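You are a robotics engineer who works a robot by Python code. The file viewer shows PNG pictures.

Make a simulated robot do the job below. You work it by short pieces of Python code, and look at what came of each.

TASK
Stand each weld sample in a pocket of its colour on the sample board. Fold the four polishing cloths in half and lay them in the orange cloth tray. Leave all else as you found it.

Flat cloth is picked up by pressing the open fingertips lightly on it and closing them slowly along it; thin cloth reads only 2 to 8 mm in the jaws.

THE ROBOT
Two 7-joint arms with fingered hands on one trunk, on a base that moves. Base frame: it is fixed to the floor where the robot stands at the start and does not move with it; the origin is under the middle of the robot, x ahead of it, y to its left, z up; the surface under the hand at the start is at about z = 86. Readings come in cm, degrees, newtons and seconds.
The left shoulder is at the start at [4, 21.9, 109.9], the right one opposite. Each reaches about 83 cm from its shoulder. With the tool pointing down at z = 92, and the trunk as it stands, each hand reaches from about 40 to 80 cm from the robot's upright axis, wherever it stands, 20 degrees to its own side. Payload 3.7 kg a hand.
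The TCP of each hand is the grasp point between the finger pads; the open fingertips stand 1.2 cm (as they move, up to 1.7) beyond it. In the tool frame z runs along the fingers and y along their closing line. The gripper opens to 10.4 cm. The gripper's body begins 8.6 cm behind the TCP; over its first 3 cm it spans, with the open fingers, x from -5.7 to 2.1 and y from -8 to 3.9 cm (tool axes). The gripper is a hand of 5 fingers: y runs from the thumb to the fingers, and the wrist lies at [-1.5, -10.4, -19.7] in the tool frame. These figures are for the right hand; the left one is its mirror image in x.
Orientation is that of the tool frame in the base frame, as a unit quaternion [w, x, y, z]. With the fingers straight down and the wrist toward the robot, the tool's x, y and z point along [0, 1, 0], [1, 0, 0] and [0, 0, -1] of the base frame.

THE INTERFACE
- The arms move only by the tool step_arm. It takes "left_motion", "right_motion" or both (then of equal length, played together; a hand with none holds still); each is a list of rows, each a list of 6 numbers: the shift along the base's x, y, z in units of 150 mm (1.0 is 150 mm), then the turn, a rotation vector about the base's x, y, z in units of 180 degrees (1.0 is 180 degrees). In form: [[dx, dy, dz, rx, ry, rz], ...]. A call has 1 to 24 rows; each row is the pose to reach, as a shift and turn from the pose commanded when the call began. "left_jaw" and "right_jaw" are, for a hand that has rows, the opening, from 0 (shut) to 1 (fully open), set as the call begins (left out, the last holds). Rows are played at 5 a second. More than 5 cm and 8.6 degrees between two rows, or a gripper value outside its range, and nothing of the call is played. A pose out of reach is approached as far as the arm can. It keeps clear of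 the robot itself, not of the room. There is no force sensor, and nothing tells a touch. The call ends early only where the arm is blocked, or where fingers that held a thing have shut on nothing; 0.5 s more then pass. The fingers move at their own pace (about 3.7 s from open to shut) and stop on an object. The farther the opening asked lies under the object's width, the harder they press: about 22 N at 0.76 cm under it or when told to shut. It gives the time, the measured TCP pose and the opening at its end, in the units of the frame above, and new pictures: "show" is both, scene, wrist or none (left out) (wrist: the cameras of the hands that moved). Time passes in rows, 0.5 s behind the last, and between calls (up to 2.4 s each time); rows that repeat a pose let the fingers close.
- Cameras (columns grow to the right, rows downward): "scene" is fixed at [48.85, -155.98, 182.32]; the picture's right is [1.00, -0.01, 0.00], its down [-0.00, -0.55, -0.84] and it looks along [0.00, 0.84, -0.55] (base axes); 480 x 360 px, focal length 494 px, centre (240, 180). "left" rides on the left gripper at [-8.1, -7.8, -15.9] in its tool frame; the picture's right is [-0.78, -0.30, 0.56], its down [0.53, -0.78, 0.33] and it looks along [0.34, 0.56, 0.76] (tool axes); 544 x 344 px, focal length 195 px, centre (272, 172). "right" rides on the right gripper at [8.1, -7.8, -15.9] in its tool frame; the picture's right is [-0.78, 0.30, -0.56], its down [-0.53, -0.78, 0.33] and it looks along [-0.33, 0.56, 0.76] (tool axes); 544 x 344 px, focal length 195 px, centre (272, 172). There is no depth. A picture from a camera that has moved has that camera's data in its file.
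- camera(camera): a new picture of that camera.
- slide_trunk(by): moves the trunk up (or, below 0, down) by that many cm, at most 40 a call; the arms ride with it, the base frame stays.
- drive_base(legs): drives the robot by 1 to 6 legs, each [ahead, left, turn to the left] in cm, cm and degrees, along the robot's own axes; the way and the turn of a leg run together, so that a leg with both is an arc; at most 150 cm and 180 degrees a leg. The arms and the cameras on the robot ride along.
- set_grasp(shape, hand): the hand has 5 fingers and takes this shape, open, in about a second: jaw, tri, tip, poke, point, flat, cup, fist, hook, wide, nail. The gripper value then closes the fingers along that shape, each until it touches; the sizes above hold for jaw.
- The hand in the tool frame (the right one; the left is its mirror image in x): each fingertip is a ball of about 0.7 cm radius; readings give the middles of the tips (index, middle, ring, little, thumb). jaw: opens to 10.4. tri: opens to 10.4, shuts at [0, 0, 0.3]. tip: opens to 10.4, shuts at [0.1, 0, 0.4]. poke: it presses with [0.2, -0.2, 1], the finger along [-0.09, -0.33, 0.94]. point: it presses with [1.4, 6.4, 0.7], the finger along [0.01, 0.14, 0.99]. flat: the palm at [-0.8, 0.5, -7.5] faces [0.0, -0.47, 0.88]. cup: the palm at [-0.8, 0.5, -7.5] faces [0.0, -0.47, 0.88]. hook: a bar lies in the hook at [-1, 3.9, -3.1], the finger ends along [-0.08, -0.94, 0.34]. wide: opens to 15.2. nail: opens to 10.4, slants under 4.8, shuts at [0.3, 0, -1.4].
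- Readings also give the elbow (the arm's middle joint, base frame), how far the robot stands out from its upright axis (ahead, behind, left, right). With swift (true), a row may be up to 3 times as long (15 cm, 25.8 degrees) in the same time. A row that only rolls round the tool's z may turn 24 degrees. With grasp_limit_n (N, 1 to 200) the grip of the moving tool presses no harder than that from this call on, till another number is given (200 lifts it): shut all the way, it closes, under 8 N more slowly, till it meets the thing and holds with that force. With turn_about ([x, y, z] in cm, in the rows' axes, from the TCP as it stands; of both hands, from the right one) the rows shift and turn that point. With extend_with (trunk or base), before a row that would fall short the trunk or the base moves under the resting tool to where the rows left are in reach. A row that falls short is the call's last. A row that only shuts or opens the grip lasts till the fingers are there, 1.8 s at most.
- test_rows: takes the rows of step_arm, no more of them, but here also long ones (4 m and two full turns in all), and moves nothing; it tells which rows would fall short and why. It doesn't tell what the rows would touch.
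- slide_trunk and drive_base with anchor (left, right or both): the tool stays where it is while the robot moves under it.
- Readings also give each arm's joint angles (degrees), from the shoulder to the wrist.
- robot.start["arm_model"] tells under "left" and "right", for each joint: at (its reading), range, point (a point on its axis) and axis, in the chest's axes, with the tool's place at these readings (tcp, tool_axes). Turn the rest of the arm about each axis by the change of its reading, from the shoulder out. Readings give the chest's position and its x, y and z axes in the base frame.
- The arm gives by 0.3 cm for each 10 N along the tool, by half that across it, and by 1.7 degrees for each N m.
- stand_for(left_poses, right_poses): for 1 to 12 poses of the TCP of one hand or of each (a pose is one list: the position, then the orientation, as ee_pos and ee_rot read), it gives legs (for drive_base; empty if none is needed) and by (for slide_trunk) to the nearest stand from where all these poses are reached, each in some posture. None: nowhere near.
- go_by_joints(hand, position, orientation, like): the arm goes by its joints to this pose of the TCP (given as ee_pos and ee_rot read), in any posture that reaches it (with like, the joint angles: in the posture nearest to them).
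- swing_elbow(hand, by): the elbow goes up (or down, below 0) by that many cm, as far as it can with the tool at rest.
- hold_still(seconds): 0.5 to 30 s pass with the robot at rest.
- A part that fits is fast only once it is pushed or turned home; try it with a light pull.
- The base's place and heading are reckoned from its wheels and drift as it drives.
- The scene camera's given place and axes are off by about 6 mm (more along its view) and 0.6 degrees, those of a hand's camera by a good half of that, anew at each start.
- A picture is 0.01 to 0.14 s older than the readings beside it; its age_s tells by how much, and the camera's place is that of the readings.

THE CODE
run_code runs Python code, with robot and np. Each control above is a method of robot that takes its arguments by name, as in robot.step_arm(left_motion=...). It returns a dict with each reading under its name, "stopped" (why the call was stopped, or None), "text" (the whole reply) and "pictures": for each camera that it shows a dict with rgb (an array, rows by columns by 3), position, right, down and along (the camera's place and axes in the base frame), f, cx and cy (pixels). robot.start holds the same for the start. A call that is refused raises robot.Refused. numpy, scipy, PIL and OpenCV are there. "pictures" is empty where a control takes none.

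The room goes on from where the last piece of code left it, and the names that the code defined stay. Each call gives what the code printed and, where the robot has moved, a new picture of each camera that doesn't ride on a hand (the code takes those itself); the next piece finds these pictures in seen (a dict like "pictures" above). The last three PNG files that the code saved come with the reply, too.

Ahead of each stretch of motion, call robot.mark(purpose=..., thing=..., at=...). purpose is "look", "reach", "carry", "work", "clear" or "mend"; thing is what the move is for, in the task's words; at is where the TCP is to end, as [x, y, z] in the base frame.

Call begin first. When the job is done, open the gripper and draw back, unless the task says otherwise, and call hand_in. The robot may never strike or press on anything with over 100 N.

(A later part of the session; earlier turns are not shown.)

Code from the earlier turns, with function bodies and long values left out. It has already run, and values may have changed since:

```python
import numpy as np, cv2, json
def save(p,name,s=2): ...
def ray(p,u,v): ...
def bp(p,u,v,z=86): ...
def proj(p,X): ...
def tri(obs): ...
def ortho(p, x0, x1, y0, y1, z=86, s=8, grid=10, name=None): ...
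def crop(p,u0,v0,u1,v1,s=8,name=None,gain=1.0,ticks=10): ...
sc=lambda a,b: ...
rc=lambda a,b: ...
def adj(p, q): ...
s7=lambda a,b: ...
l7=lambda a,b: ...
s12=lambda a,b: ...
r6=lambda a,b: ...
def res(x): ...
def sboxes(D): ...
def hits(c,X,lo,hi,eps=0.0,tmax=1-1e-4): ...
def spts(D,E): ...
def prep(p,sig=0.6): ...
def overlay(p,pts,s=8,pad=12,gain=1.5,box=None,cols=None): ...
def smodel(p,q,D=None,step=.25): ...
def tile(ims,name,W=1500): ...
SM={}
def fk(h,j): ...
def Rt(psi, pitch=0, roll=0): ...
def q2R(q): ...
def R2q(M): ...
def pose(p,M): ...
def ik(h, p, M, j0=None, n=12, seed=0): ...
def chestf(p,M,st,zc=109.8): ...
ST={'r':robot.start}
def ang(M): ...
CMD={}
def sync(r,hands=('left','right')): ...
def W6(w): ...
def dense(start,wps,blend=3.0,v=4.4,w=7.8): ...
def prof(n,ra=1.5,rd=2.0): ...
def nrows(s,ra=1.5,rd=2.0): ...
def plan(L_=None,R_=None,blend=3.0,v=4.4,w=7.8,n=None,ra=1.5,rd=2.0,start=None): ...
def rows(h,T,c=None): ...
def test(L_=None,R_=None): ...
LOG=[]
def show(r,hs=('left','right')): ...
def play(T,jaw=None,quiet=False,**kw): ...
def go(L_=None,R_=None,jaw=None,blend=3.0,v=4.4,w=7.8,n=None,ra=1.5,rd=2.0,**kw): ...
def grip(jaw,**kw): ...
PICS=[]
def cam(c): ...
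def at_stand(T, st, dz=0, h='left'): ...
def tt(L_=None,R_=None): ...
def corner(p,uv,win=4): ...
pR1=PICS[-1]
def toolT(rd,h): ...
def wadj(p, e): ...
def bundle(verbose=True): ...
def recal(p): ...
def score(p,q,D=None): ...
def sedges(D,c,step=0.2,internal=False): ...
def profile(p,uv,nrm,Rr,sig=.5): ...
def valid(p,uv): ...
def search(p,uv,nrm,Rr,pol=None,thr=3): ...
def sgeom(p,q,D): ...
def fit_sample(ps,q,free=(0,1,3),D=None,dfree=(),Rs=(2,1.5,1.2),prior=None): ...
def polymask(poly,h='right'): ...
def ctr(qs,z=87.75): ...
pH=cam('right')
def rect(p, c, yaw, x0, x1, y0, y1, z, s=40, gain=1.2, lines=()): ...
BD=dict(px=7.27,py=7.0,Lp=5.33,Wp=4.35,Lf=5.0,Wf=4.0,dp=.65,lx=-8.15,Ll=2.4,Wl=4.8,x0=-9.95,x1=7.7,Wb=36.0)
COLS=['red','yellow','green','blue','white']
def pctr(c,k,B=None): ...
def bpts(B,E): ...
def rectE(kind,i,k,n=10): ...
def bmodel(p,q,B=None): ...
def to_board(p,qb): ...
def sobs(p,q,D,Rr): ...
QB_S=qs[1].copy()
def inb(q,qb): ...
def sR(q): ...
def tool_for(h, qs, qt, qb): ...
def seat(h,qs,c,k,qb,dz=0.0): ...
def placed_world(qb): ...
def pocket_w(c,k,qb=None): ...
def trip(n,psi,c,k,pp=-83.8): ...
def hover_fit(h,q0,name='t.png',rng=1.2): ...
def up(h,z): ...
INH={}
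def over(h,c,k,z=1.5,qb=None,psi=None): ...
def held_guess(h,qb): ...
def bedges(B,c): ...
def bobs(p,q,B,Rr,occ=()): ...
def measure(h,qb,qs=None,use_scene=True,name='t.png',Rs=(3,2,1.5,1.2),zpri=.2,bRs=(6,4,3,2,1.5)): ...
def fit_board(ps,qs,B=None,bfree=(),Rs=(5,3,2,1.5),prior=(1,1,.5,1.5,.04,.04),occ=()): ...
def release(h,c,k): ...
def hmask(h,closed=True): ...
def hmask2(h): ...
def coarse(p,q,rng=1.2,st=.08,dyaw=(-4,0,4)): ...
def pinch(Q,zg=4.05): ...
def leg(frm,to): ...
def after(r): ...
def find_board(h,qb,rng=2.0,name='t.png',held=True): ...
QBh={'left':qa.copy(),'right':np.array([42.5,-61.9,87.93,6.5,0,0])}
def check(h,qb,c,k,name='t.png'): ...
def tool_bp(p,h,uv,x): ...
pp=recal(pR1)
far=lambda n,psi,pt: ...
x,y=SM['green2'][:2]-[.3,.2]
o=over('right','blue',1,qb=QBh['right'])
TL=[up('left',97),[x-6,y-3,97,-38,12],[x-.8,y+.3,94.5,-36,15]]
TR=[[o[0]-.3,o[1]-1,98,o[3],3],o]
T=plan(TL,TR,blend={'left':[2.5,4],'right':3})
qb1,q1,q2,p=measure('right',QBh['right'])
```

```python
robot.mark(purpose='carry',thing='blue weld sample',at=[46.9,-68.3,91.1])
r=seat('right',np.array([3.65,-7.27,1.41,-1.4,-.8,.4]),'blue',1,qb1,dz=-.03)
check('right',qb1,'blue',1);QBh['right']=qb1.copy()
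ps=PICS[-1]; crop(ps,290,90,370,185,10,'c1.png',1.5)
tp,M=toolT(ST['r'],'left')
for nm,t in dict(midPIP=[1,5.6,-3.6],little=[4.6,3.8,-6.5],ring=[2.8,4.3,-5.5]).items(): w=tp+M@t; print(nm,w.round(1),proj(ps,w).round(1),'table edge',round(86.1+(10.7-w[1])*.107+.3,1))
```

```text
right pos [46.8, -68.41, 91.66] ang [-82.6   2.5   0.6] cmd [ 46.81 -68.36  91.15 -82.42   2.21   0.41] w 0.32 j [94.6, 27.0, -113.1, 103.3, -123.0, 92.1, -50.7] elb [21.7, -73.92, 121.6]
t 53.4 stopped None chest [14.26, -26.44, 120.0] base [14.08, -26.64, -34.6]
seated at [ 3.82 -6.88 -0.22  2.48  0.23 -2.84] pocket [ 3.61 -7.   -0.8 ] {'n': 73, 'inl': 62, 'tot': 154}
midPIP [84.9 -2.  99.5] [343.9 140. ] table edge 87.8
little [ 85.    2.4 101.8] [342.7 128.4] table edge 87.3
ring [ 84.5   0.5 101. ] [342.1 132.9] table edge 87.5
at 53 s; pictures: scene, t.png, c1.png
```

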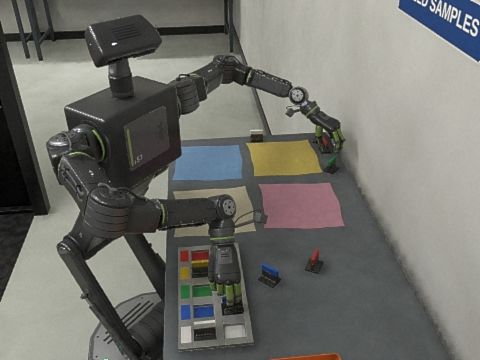

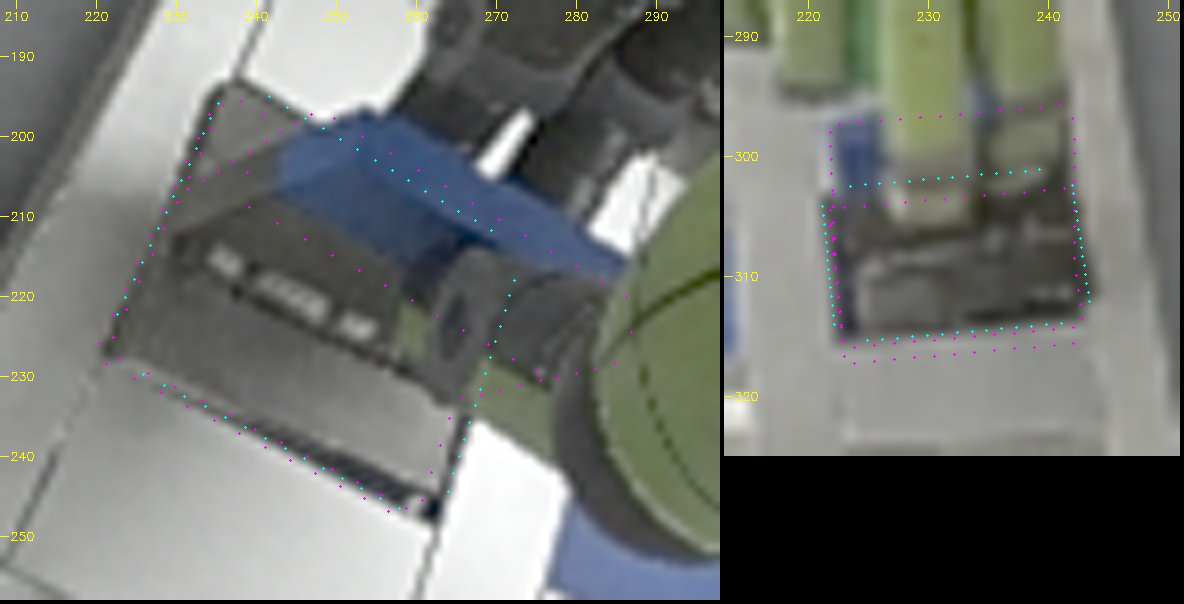

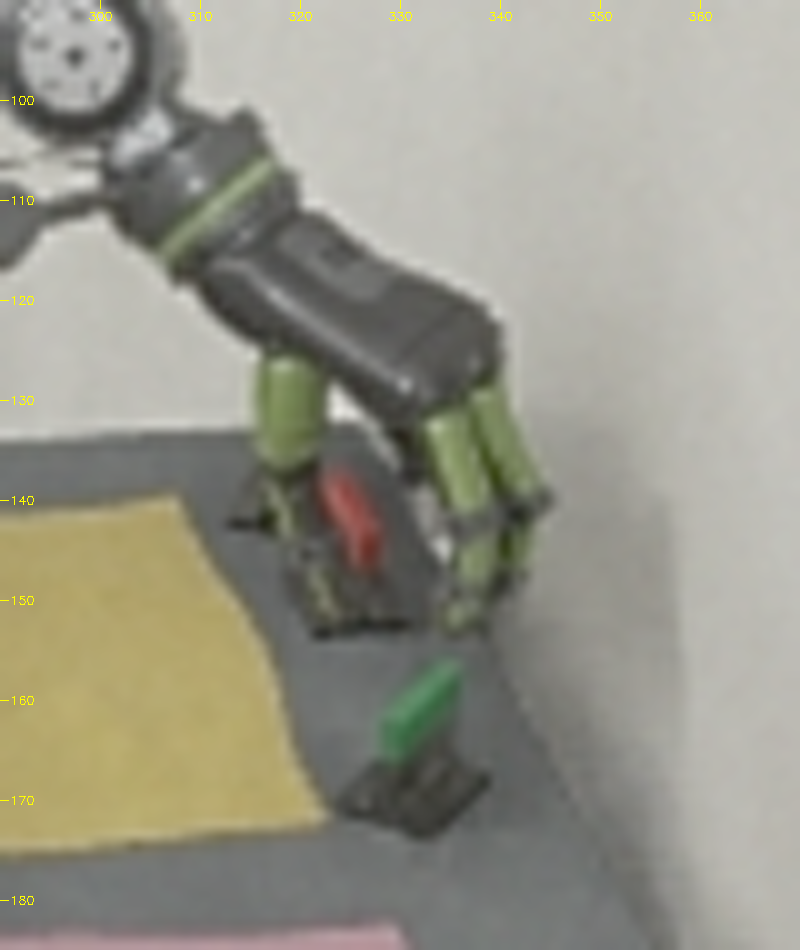

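```python
def multi(ps,t,alts,prior=(1,1,.3,8,8,8)):
    out=[]
    for a in alts:
        q,_,i=fit_sample(ps,t+np.array(a),free=range(6),Rs=(3,2,1.5,1.2),prior=prior); out.append((i['inl'],q))
    out.sort(key=lambda o:-o[0])
    for n,q in out[:4]: print(n,q.round(2))
    return out[0][1]
p=cam('right');p['mask']=hmask2('right');t=np.r_[pctr('blue',1)+[0,0,-.3],0,0,0]
(qb1,),_,ib=fit_board([p],[qb1],occ=placed_world(qb1)+[np.r_[sR(qb1)@t[:3]+qb1[:3],qb1[3],0,0]],Rs=(3,2,1.5));print(qb1.round(2),ib)
p['mask']=hmask('right');pb=to_board(p,qb1);sb=to_board(cam('scene'),QB_S)
qq=multi([pb,sb],t,[[dx,0,0,0,0,ry] for dx in(.2,.4) for ry in(-4,-7,-10)])
rim=bpts(BD,rectE(0,3,1,14))
tile([overlay(pb,[smodel(pb,qq,None,.2),rim],pad=12,s=11,gain=1.8),overlay(sb,[smodel(sb,qq,None,.2),rim],pad=8,s=14,gain=1.8)],'t.png')
```

```text
[ 42.4  -61.8   87.69   6.69  -0.02  -0.1 ] {'n': 130, 'inl': 113, 'tot': 644, 'rms': 0.26}
173 [ 3.82 -6.84 -0.22  1.67  4.54 -3.53]
171 [ 3.81 -6.84 -0.22  1.63  4.59 -3.44]
170 [ 3.81 -6.84 -0.23  1.59  4.61 -3.39]
168 [ 3.8  -6.84 -0.23  1.66  4.53 -3.29]
at 53 s; pictures: t.png
```

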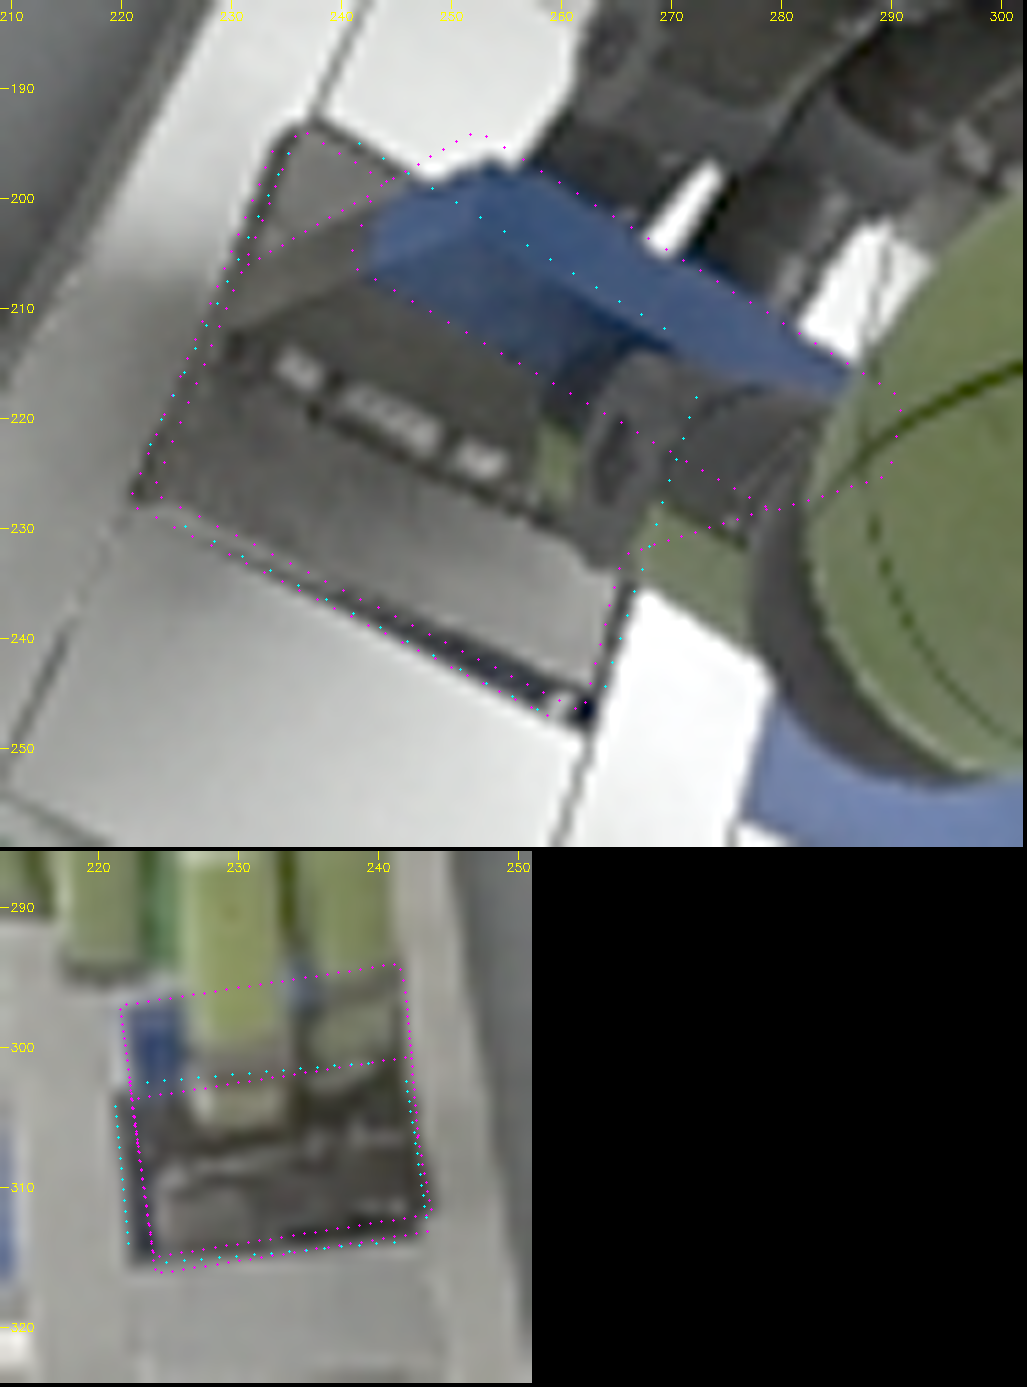

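```python
pv=[p for p in PICS if p['name']=='right' and abs(p['rd']['time']-52.0)<.3][0]; sv=[p for p in PICS if p['name']=='scene' and abs(p['rd']['time']-52.0)<.3][0]
tile([crop(pv,212,185,292,255,14,gain=1.6,ticks=5),crop(sv,214,285,252,322,24,gain=1.6,ticks=5)],'t.png',W=2100)
```

```text
at 53 s; pictures: none, as the robot has not moved
```

View /workdir/runs/start0/t.png

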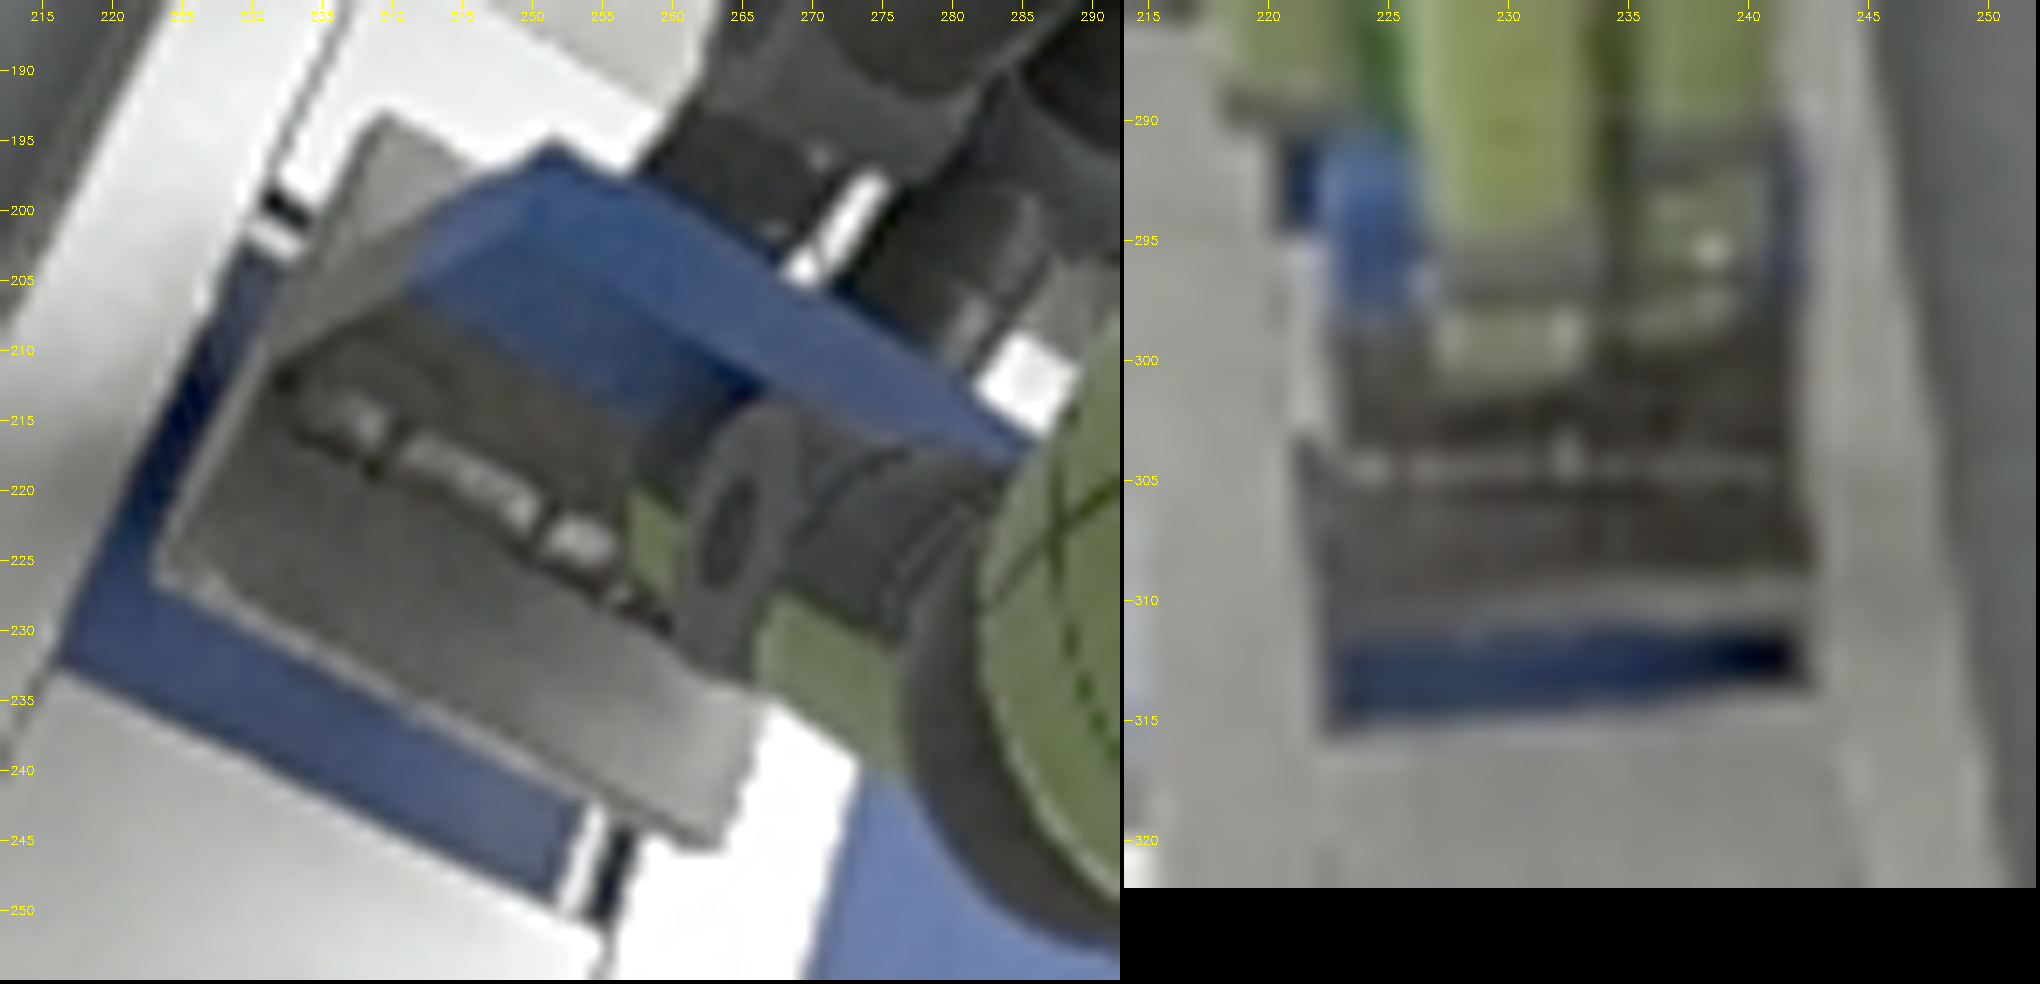

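```python
im=tile([crop(pb,212,185,292,255,14,gain=1.6,ticks=5),crop(sb,214,285,252,322,18,gain=1.6,ticks=5)],'c1.png',W=1500)
print(LOG[-2]['text']);print(LOG[-1]['text'])
```

```text
time: 52.0
left_ee_pos: [80.79, -0.2, 94.51]
left_ee_rot: [0.114, 0.884, 0.45, 0.06]
left_width: 2.95
left_shape: tri
left_fingertips: [[-0.89, 2.2, 0.43], [0.93, 2.26, 0.42], [2.52, -0.75, -5.47], [3.67, -0.78, -6.17], [-0.05, -2.26, 0.28]]
left_joint angles: [100.4, 106.0, -113.5, 92.2, 110.7, -27.6, -30.8]
left_elbow: [41.89, 18.49, 118.0]
right_ee_pos: [46.95, -68.51, 93.26]
right_ee_rot: [0.028, 0.998, 0.055, 0.0]
right_width: 0.32
right_shape: tri
right_fingertips: [[0.83, 0.84, 0.44], [-0.94, 0.75, 0.37], [-2.45, -0.47, -6.58], [-3.61, -0.69, -7.04], [-0.15, -0.94, 0.28]]
right_joint angles: [96.4, 26.5, -112.4, 103.3, -120.9, 94.6, -50.8]
right_elbow: [21.9, -73.7, 122.59]
left joints allow a turn about the tool's z of: [140.0, 0.0]
right joints allow a turn about the tool's z of: [250.0, -90.0]
trunk travel left (down, up): [-43.7, 3.5]
robot x, y, heading: [14.08, -26.64, -34.6]
stands out: [55.0, 32.0, 67.0, 41.0]
chest position: [14.43, -26.56, 120.0]
chest axes: [[0.8233, -0.5677, -0.0017], [0.5677, 0.8233, -0.0017], [0.0023, 0.0004, 1.0]]
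time: 53.4
left_ee_pos: [80.68, -0.15, 94.55]
left_ee_rot: [0.115, 0.883, 0.45, 0.06]
left_width: 2.95
left_shape: tri
left_fingertips: [[-0.89, 2.2, 0.43], [0.93, 2.26, 0.42], [2.52, -0.75, -5.47], [3.67, -0.78, -6.17], [-0.05, -2.26, 0.28]]
left_joint angles: [100.4, 105.9, -113.7, 92.1, 110.8, -27.6, -30.8]
left_elbow: [42.0, 18.5, 118.0]
right_ee_pos: [46.8, -68.41, 91.66]
right_ee_rot: [0.021, 0.998, 0.065, 0.007]
right_width: 0.32
right_shape: tri
right_fingertips: [[0.89, 0.7, 0.47], [-0.99, 0.92, 0.4], [-2.45, -0.47, -6.58], [-3.61, -0.69, -7.04], [-0.21, -0.88, 0.31]]
right_joint angles: [94.6, 27.0, -113.1, 103.3, -123.0, 92.1, -50.7]
right_elbow: [21.7, -73.92, 121.6]
right joints allow a turn about the tool's z of: [250.0, -90.0]
trunk travel left (down, up): [-43.7, 3.5]
robot x, y, heading: [14.08, -26.64, -34.6]
stands out: [54.0, 32.0, 67.0, 42.0]
chest position: [14.26, -26.44, 120.0]
chest axes: [[0.8231, -0.5679, 0.0001], [0.5679, 0.8231, -0.0015], [0.0008, 0.0013, 1.0]]
at 53 s; pictures: c1.png
```

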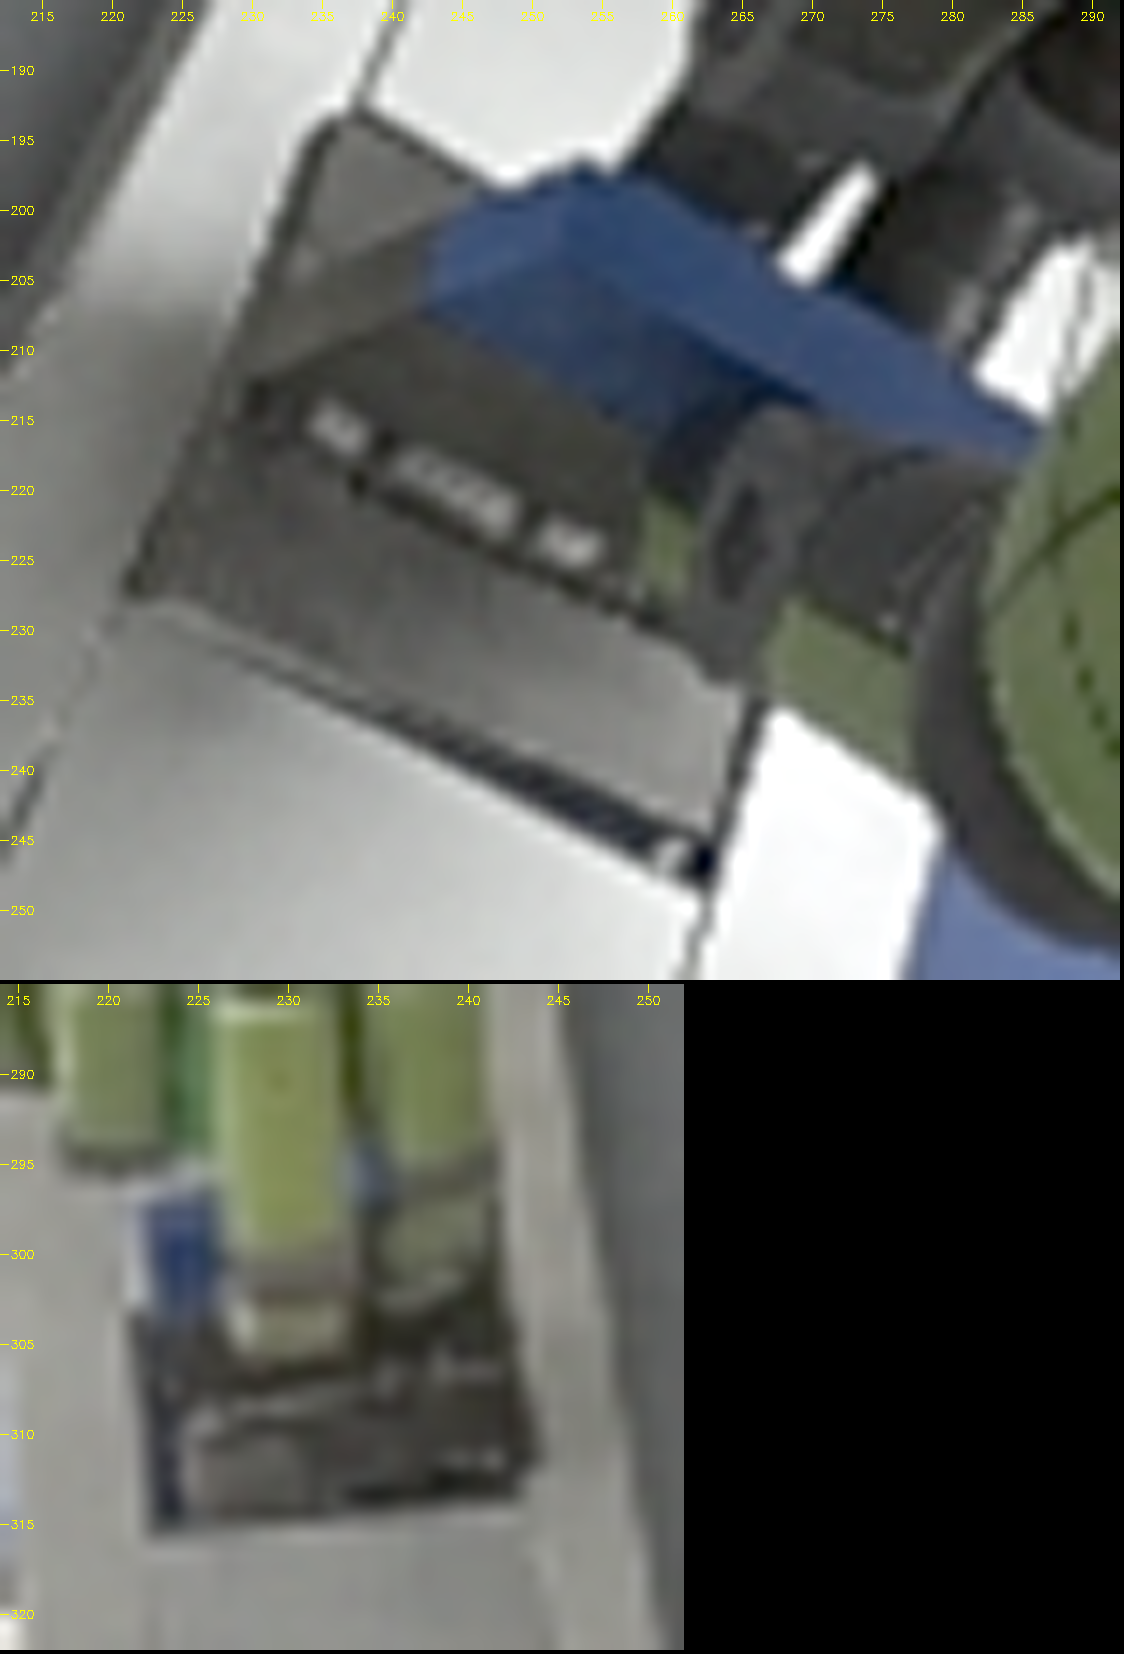

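```python
robot.mark(purpose='mend',thing='blue weld sample',at=[46.6,-68.4,92.9])
c=CMD['right'].copy(); r=go(R_=[[c[0]-.1,c[1],92.9,c[3]-1,c[4],c[5]]],v=1.5)
```

```text
right pos [46.72, -68.32, 92.85] ang [-83.4   2.3   0.4] cmd [ 46.71 -68.36  92.9  -83.42   2.21   0.41] w 0.22 j [95.9, 27.3, -112.2, 104.2, -121.3, 93.8, -50.4] elb [21.5, -74.01, 122.3]
t 55.1 stopped None chest [14.45, -26.54, 120.0] base [14.08, -26.64, -34.6]
at 55 s; pictures: scene
```

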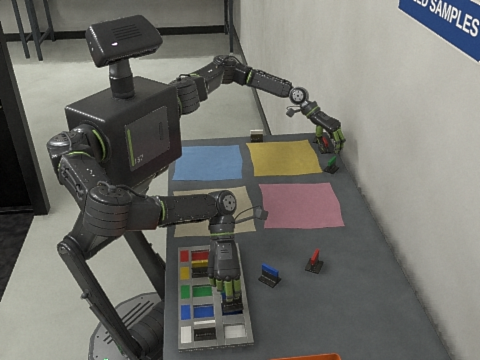

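```python
MOUNT={}
for h in('left','right'):
    A=[]
    for p in PICS:
        if p['name']==h:
            tp,M=toolT(p['rd'],h); w=p['raw']; A.append(np.r_[M.T@(w['position']-tp),M.T@w['right'],M.T@w['down'],M.T@w['along']])
    A=np.array(A);print(h,A[:,:3].round(2).tolist()); MOUNT[h]=np.median(A,0)
def measure(h,qb,qs=None,name='t.png',alts=((0,0,0,0,0,0),),bRs=(6,4,3,2,1.5),zpri=.2,board=True):
    p=cam(h);p['mask']=hmask2(h); g=held_guess(h,qb); qsw=np.r_[sR(qb)@g[:3]+qb[:3],qb[3]+g[3],0,0]
    (qb1,),_,ib=fit_board([p],[qb],occ=[qsw]+placed_world(qb),Rs=bRs); p['mask']=hmask(h); pb=to_board(p,qb1)
    if qs is None: qs=held_guess(h,qb1); print('guess',qs.round(2))
    print('board',qb1.round(2),ib); sb=to_board(cam('scene'),QB_S); pr=(1,1,zpri,5,5,5)
    al=[np.array(a)+[dx,dy,0,0,0,0] for a in alts for dx in(-.2,0,.2) for dy in(-.15,.15)]
    print('hand cam');q1=multi([pb],qs,al,pr); print('both');q2=multi([pb,sb],q1,[[0]*6,[.1,0,0,0,0,-1.5],[-.1,0,0,0,0,1.5],[0,0,-.15,0,0,0],[0,0,.15,0,0,0]],pr)
    ims=[overlay(pb,[smodel(pb,q1,None,.2),smodel(pb,q2,None,.2)],pad=8,s=12,gain=1.8),overlay(sb,[smodel(sb,q1,None,.2),smodel(sb,q2,None,.2)],pad=6,s=14,gain=1.8)]
    bx=(100,100,340,344) if h=='right' else (204,100,444,344)
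    if board: ims.append(overlay(p,[bmodel(p,qb1)],s=3,box=bx,gain=1.3))
    tile(ims,name); return qb1,q1,q2,p
def multi(ps,t,alts,prior=(1,1,.3,8,8,8)):
    out=[]
    for a in alts:
        q,_,i=fit_sample(ps,t+np.array(a),free=range(6),Rs=(2.5,1.8,1.3,1.2),prior=prior); out.append((i['inl'],q))
    out.sort(key=lambda o:-o[0])
    for n,q in out[:3]: print('  ',n,q.round(2))
    return out[0][1]
g=held_guess('right',qb1)
qb1,q1,q2,p=measure('right',qb1,g+[.25,0,.1,0,0,0],alts=[(0,0,0,0,0,-6),(0,0,0,4,0,-6),(0,0,0,0,0,-2)],bRs=(3,2,1.5))
```

```text
left [[-8.12, -7.83, -15.92], [-8.12, -7.83, -15.92], [-8.12, -7.83, -15.92], [-8.15, -7.82, -15.89], [-8.1, -7.87, -15.89], [-8.12, -7.86, -15.89], [-8.13, -7.82, -15.9], [-8.14, -7.83, -15.89]]
right [[8.16, -7.78, -15.95], [8.16, -7.79, -15.94], [8.17, -7.82, -15.93], [8.15, -7.8, -15.94], [8.12, -7.77, -15.95], [8.15, -7.79, -15.92], [8.15, -7.79, -15.92], [8.17, -7.8, -15.91], [8.17, -7.8, -15.91], [8.16, -7.77, -15.93], [8.07, -7.78, -15.94], [8.07, -7.8, -15.93], [8.16, -7.77, -15.93], [8.15, -7.75, -15.93], [8.18, -7.78, -15.92], [8.18, -7.78, -15.92]]
board [ 42.4  -61.82  87.7    6.75  -0.03  -0.15] {'n': 145, 'inl': 127, 'tot': 644, 'rms': 0.26}
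hand cam
   95 [ 3.79 -6.98  1.03  3.43 -1.32 -4.1 ]
   95 [ 3.78 -6.98  1.03  3.37 -1.31 -4.06]
   94 [ 3.8  -6.97  1.04  3.53 -1.29 -4.19]
both
   188 [ 3.72 -7.    0.96  2.79 -1.09 -2.96]
   184 [ 3.72 -7.    0.96  2.78 -1.09 -3.01]
   184 [ 3.72 -7.    0.97  2.76 -1.13 -2.89]
at 55 s; pictures: t.png
```

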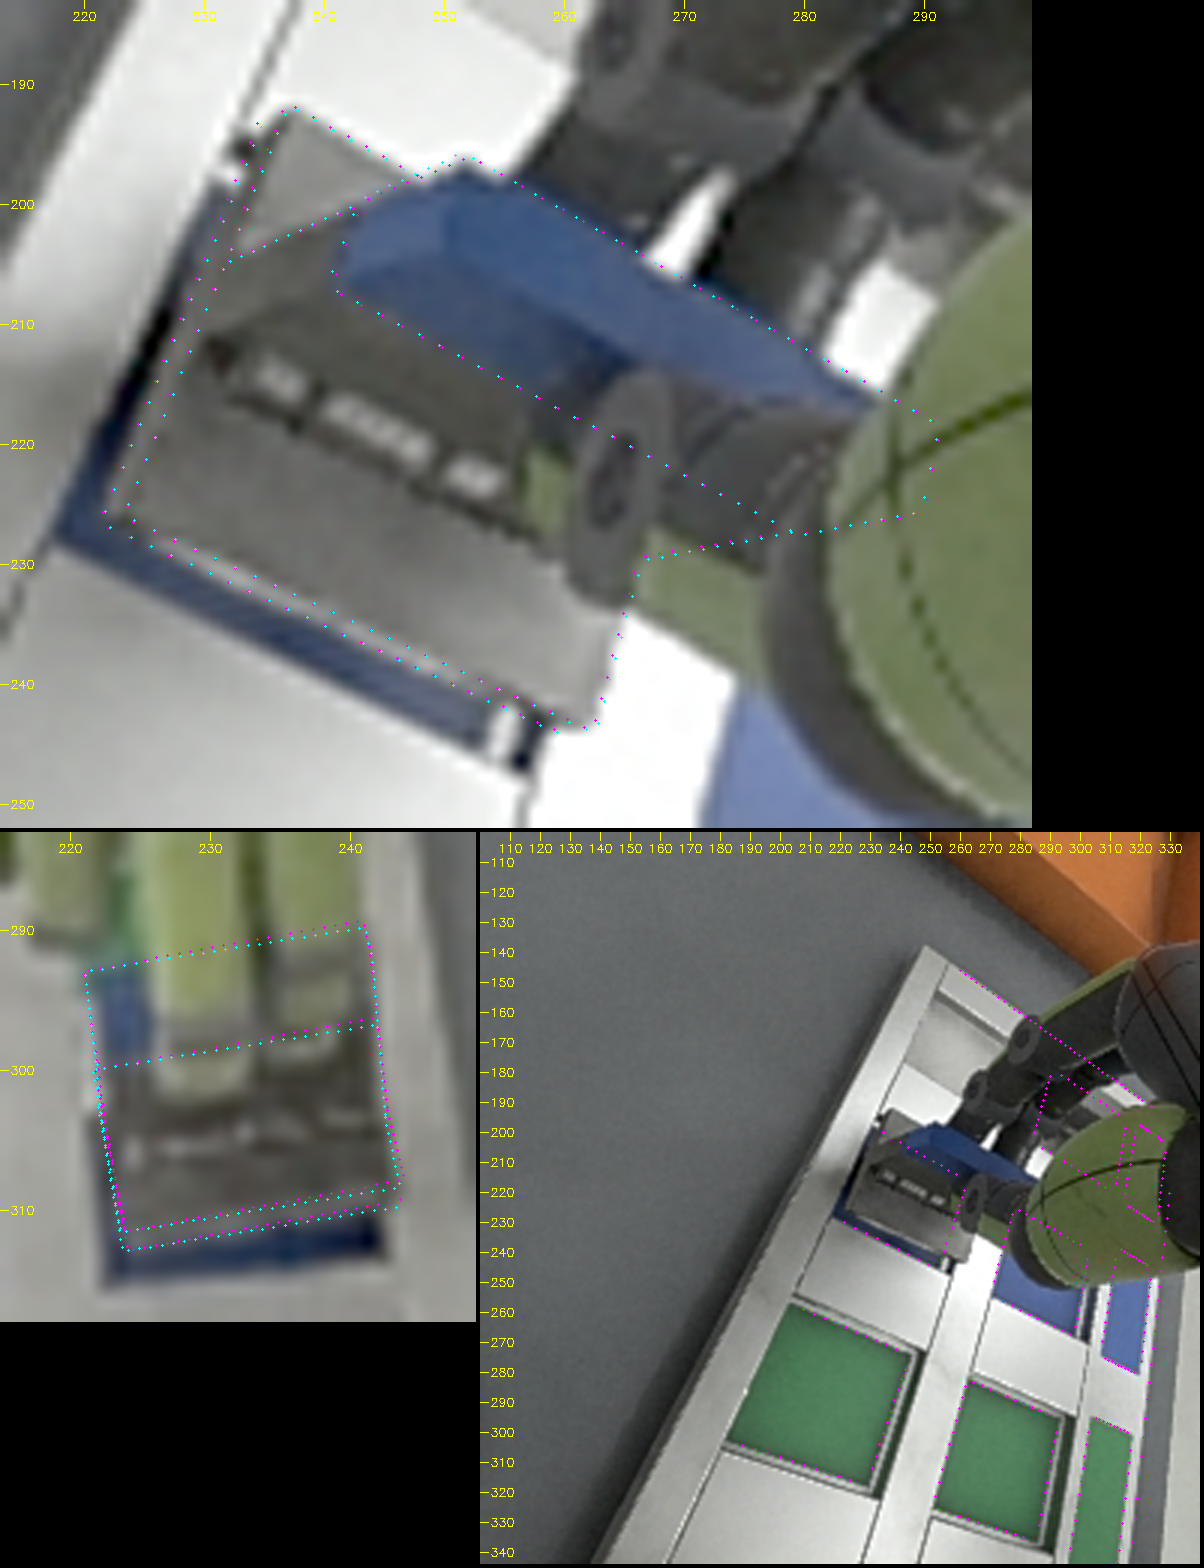

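```python
def lower(h,qs,c,k,qb,z):
    t=pctr(c,k); A=tool_for(h,qs,[t[0],t[1],z,0,0,0],qb); c0=CMD[h].copy()
    return play({h:np.array([c0+(A-c0)*.35,c0+(A-c0)*.8,A])})
r=lower('right',np.array([3.76,-6.99,1.0,3.1,-1.2,-3.6]),'blue',1,qb1,.4)
qb1,q1,q2,p=measure('right',qb1,np.r_[pctr('blue',1)+[0,0,.4],0,0,0],bRs=(3,2,1.5),board=False)
```

```text
right pos [46.85, -68.45, 92.25] ang [-86.1   1.3  -3.3] cmd [ 46.83 -68.43  92.31 -86.37   1.2   -3.25] w 0.22 j [95.1, 24.8, -111.8, 99.1, -117.5, 95.5, -52.5] elb [22.68, -73.29, 121.92]
t 56.0 stopped None chest [14.47, -26.52, 120.0] base [14.08, -26.64, -34.6]
board [ 42.37 -61.83  87.68   6.69  -0.05  -0.2 ] {'n': 128, 'inl': 114, 'tot': 654, 'rms': 0.26}
hand cam
   90 [ 3.64 -7.1   0.38  0.68 -0.13 -0.03]
   90 [ 3.65 -7.1   0.39  0.72 -0.11 -0.07]
   87 [ 3.98 -7.08  0.36  1.75  0.01 -4.58]
both
   176 [ 3.51 -7.18  0.08  0.44  0.83  0.66]
   176 [ 3.52 -7.18  0.08  0.48  0.83  0.59]
   175 [ 3.51 -7.18  0.08  0.44  0.81  0.66]
at 56 s; pictures: scene, t.png
```

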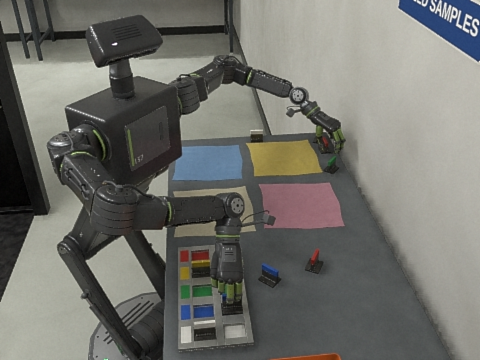

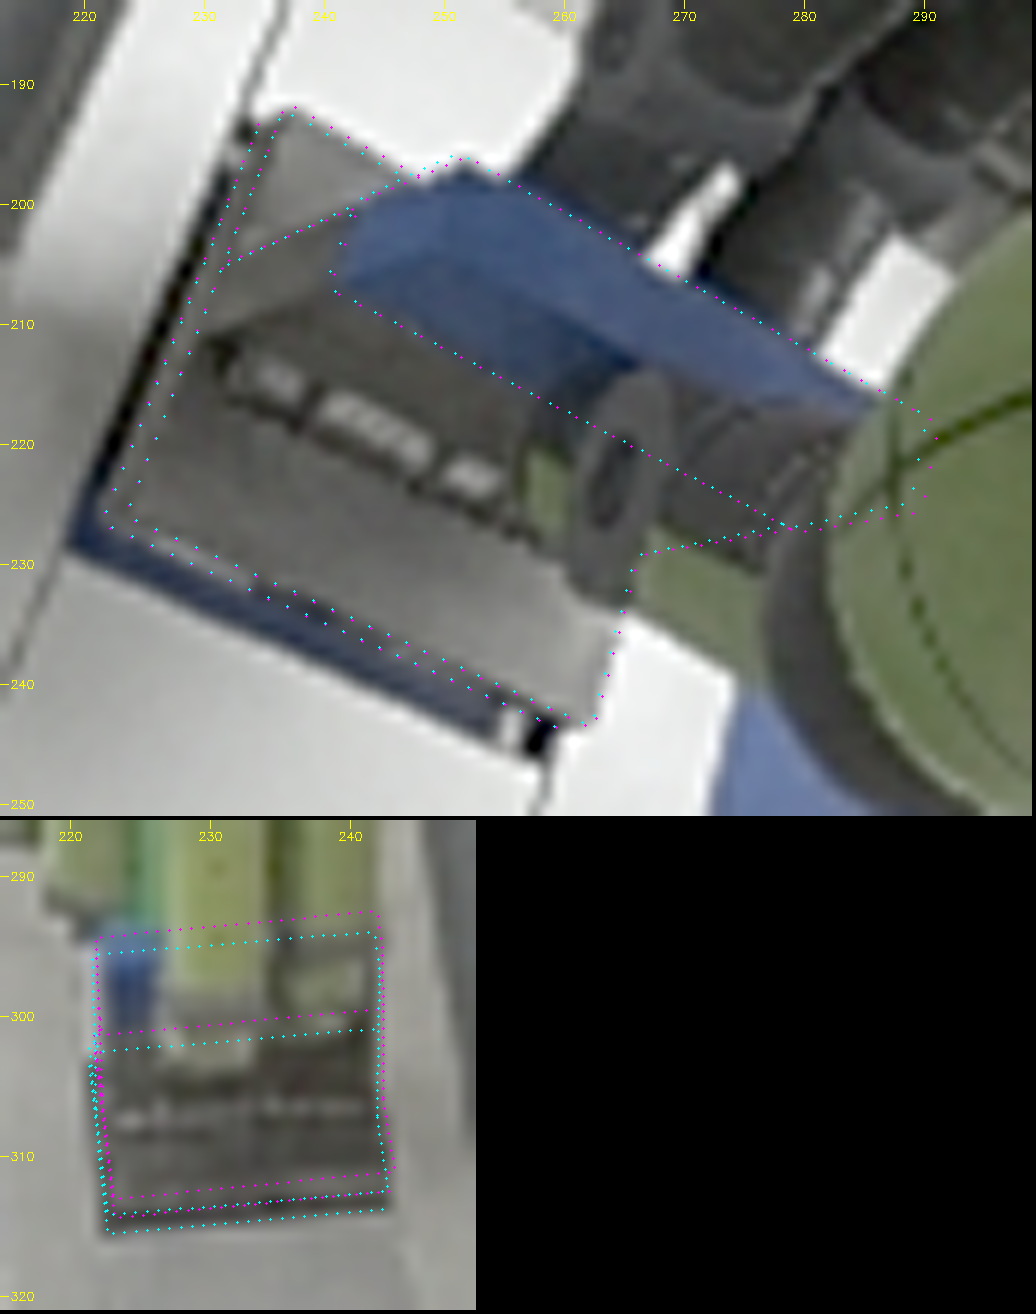

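```python
def sink(h,qs,c,k,qb,dz=-.03):
    t=pctr(c,k); qs=np.array(qs,float); qs[4:6]*=.5
    A=tool_for(h,qs,[t[0],t[1],min(qs[2],.35),0,0,0],qb); Bq=tool_for(h,qs,[t[0],t[1],-.8+dz,0,0,0],qb)
    return play({h:np.array([A,A+(Bq-A)*.12,A+(Bq-A)*.42,A+(Bq-A)*.8,Bq])})
r=sink('right',[3.64,-7.1,.38,.7,-.1,0],'blue',1,qb1)
check('right',qb1,'blue',1);
```

```text
right pos [46.78, -68.34, 91.11] ang [-87.1   1.3  -3.4] cmd [ 46.79 -68.34  91.1  -87.07   1.15  -3.25] w 0.22 j [93.7, 24.2, -112.3, 98.2, -118.1, 95.2, -51.1] elb [23.01, -73.1, 121.19]
t 57.5 stopped None chest [14.45, -26.52, 120.0] base [14.08, -26.64, -34.6]
seated at [ 3.5  -7.05 -0.91 -2.01 -0.07  0.57] pocket [ 3.61 -7.   -0.8 ] {'n': 103, 'inl': 78, 'tot': 154}
at 57 s; pictures: scene, t.png
```

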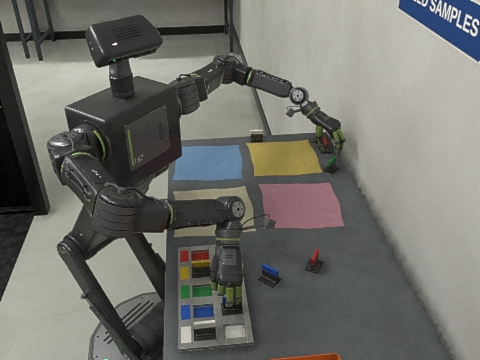

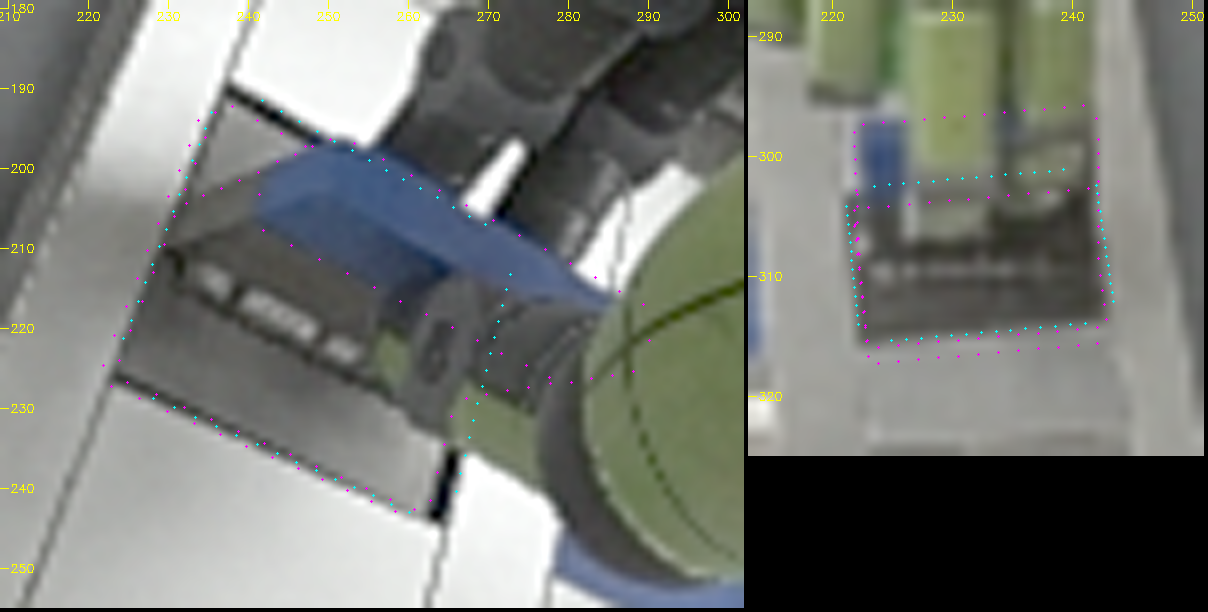

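```python
QBh['right']=qb1.copy()
release('right','blue',1)
x,y=SM['blue2'][:2]+[.2,.2]
T=plan(R_=[up('right',96),[x,y,96.5,-128],[x,y,94.5,-129.8]],blend=[2.5,2]);print(tt(R_=T['right']))
robot.mark(purpose='reach',thing='blue weld sample',at=[float(x),float(y),90.2])
r=play(T,{'right':.32})
qR,q2,p=hover_fit('right',SM['blue2'])
ps=cam('scene');(qbs,),_,i=fit_board([ps],[QB_S],Rs=(2,1.5,1.2),occ=placed_world(QB_S),prior=(1,1,.02,1.5,.02,.02));print(QB_S.round(2),qbs.round(2),i)
```

```text
every row is in reach
right pos [56.44, -56.91, 94.46] ang [-129.7    0.3   -0. ] cmd [  56.4   -56.93   94.5  -129.8     0.      0.  ] w 3.2 j [90.3, -10.1, -104.6, 50.2, -96.6, 112.4, -27.2] elb [34.71, -58.31, 119.59]
t 61.5 stopped None chest [14.51, -26.46, 119.85] base [14.08, -26.64, -34.6]
fixed z [ 56.75 -56.76  86.17 -37.59] {'n': 141, 'inl': 123, 'tot': 173} free z [ 56.72 -56.77  86.11 -37.64] {'n': 141, 'inl': 122, 'tot': 173}
[ 41.79 -61.94  87.66   5.99   0.04  -0.05] [ 41.79 -61.95  87.66   5.99   0.05  -0.05] {'n': 550, 'inl': 547, 'tot': 666, 'rms': 0.2}
at 61 s; pictures: scene, t.png
```

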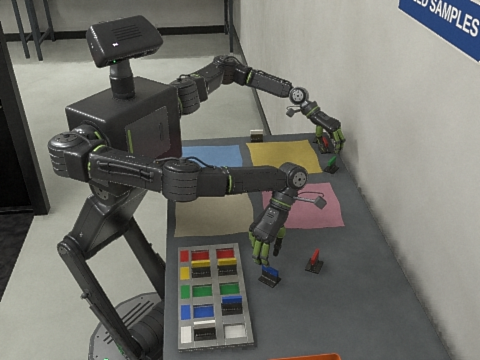

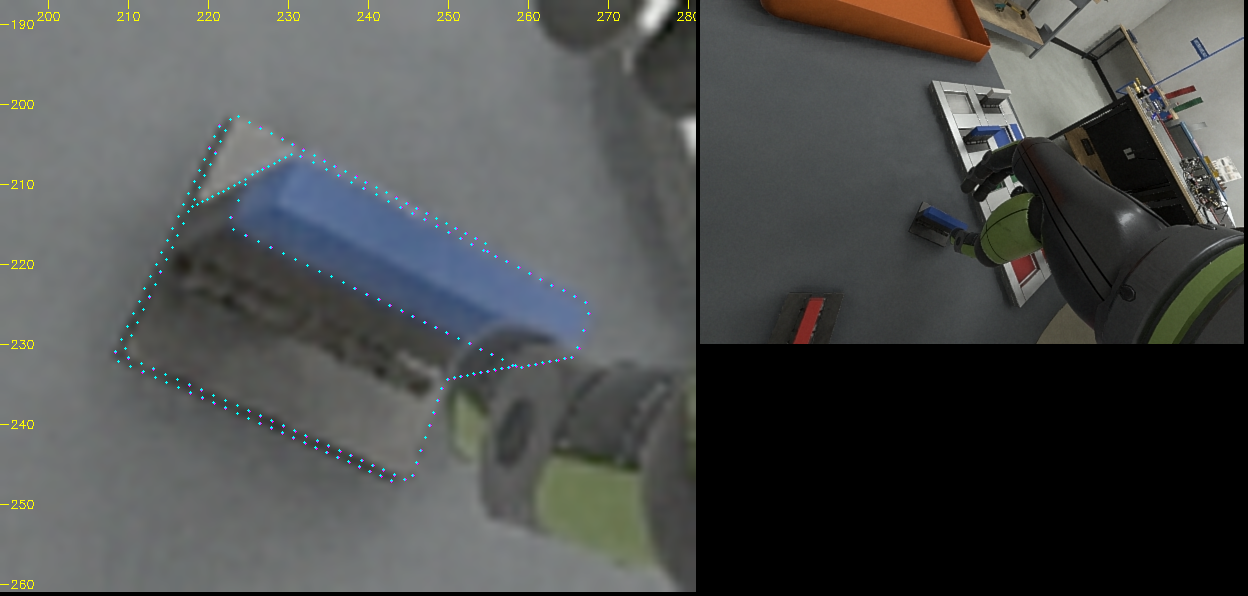

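```python
def pinch(Q,zg=4.05):
    T={}
    for h,q in Q.items():
        tp,M=toolT(ST['r'],h); c=CMD[h]; off=c[:3]-tp; dpsi=((q[3]-90-ang(M)[0])+90)%180-90
        t=np.r_[q[0]+off[0],q[1]+off[1],q[2]+zg,c[3]+dpsi,c[4],c[5]]; t[:2]-=.35*M[:2,2]
        T['L_' if h=='left' else 'R_']=[t+[0,0,2.4,0,0,0],t]
    go(**T,v=2.5,blend=1.2,quiet=True)
    r=grip({h:0 for h in Q},grasp_limit_n=15); ims=[];ok=True
    for h,q in Q.items():
        p=cam(h);p['mask']=hmask(h); qq,_,i=fit_sample([p],np.r_[q[:4],0,0],free=range(6),Rs=(3,2,1.5,1.2),prior=(1,1,.03,5,3,1))
        tp,M=toolT(r,h); INH[h]=M.T@(qq[:3]-tp); ft=np.array(r[h+'_fingertips']); gap=(ft[0,1]+ft[1,1])/2-ft[4,1]
        print(h,'gripped',qq.round(2),i,'in hand',INH[h].round(2),'tips',ft[[0,1,4]].tolist(),'gap',round(gap,2))
        ims.append(overlay(p,[smodel(p,qq,None,.2)],pad=12,s=7,gain=1.8)); ok&=(1.55<gap<2.3 and i['inl']>50)
    tile(ims,'g.png'); assert ok
qL,q2,pL=hover_fit('left',SM['green2'],'t2.png'); qL=(qL+q2)/2
pinch({'right':qR,'left':qL})
o=over('right','blue',0,qb=QBh['right'],z=1.3)
robot.mark(purpose='carry',thing='blue weld sample',at=[float(o[0]),float(o[1]),91.1])
c=CMD['left']
T=plan([[c[0]-.3,c[1],94,c[3],15],[76,-3,98,-42,8]],[up('right',97.3),[o[0]+1,o[1]+.5,97.3,o[3],3],o],blend={'left':2,'right':[3.5,2.5]});print(tt(T['left'],T['right']))
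r=play(T)
```

```text
fixed z [81.59 -0.25 86.17 54.64] {'n': 105, 'inl': 98, 'tot': 151} free z [81.45 -0.23 86.39 54.36] {'n': 107, 'inl': 99, 'tot': 151}
right pos [56.74, -56.74, 90.14] ang [-127.7    0.1    0. ] cmd [  56.71  -56.78   90.22 -127.66    0.      0.  ] w 0.22 j [84.3, -11.3, -103.5, 47.4, -103.3, 109.8, -29.1] elb [34.8, -57.61, 116.39]
left pos [81.52, -0.23, 90.34] ang [-35.6  15.1   0.4] cmd [ 81.45  -0.27  90.33 -35.44  15.     0.  ] w 0.14 j [103.3, 102.9, -124.1, 88.5, 119.6, -20.4, -39.6] elb [43.5, 17.8, 117.49]
t 64.5 stopped None chest [14.52, -26.51, 119.84] base [14.08, -26.64, -34.6]
right gripped [ 56.76 -56.72  86.18 -37.44   0.54  -0.64] {'n': 102, 'inl': 102, 'tot': 153} in hand [ 0.   -0.03  3.96] tips [[1.02, 0.95, 0.41], [-0.75, 0.85, 0.42], [-0.04, -0.87, 0.34]] gap 1.77
left gripped [81.52 -0.29 86.28 55.07 -2.63 -0.33] {'n': 88, 'inl': 82, 'tot': 151} in hand [-0.08 -1.03  3.93] tips [[-0.9, 0.73, 0.42], [0.67, 0.72, 0.38], [-0.02, -1.01, 0.36]] gap 1.74
every row is in reach
left pos [76.02, -2.95, 97.99] ang [-41.9   8.1   0.1] cmd [ 76.  -3.  98. -42.   8.   0.] w 0.04 j [95.6, 108.9, -100.6, 102.8, 100.8, -41.6, -19.8] elb [40.41, 19.11, 118.81]
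right pos [39.57, -69.14, 92.81] ang [-83.6   3.   -0.2] cmd [ 39.6  -69.22  92.84 -83.61   3.     0.  ] w 0.25 j [103.9, 34.6, -122.8, 119.1, -120.9, 91.4, -42.6] elb [17.41, -75.7, 125.4]
t 67.0 stopped None chest [14.44, -26.54, 119.93] base [14.08, -26.64, -34.6]
at 67 s; pictures: scene, t2.png, g.png
```

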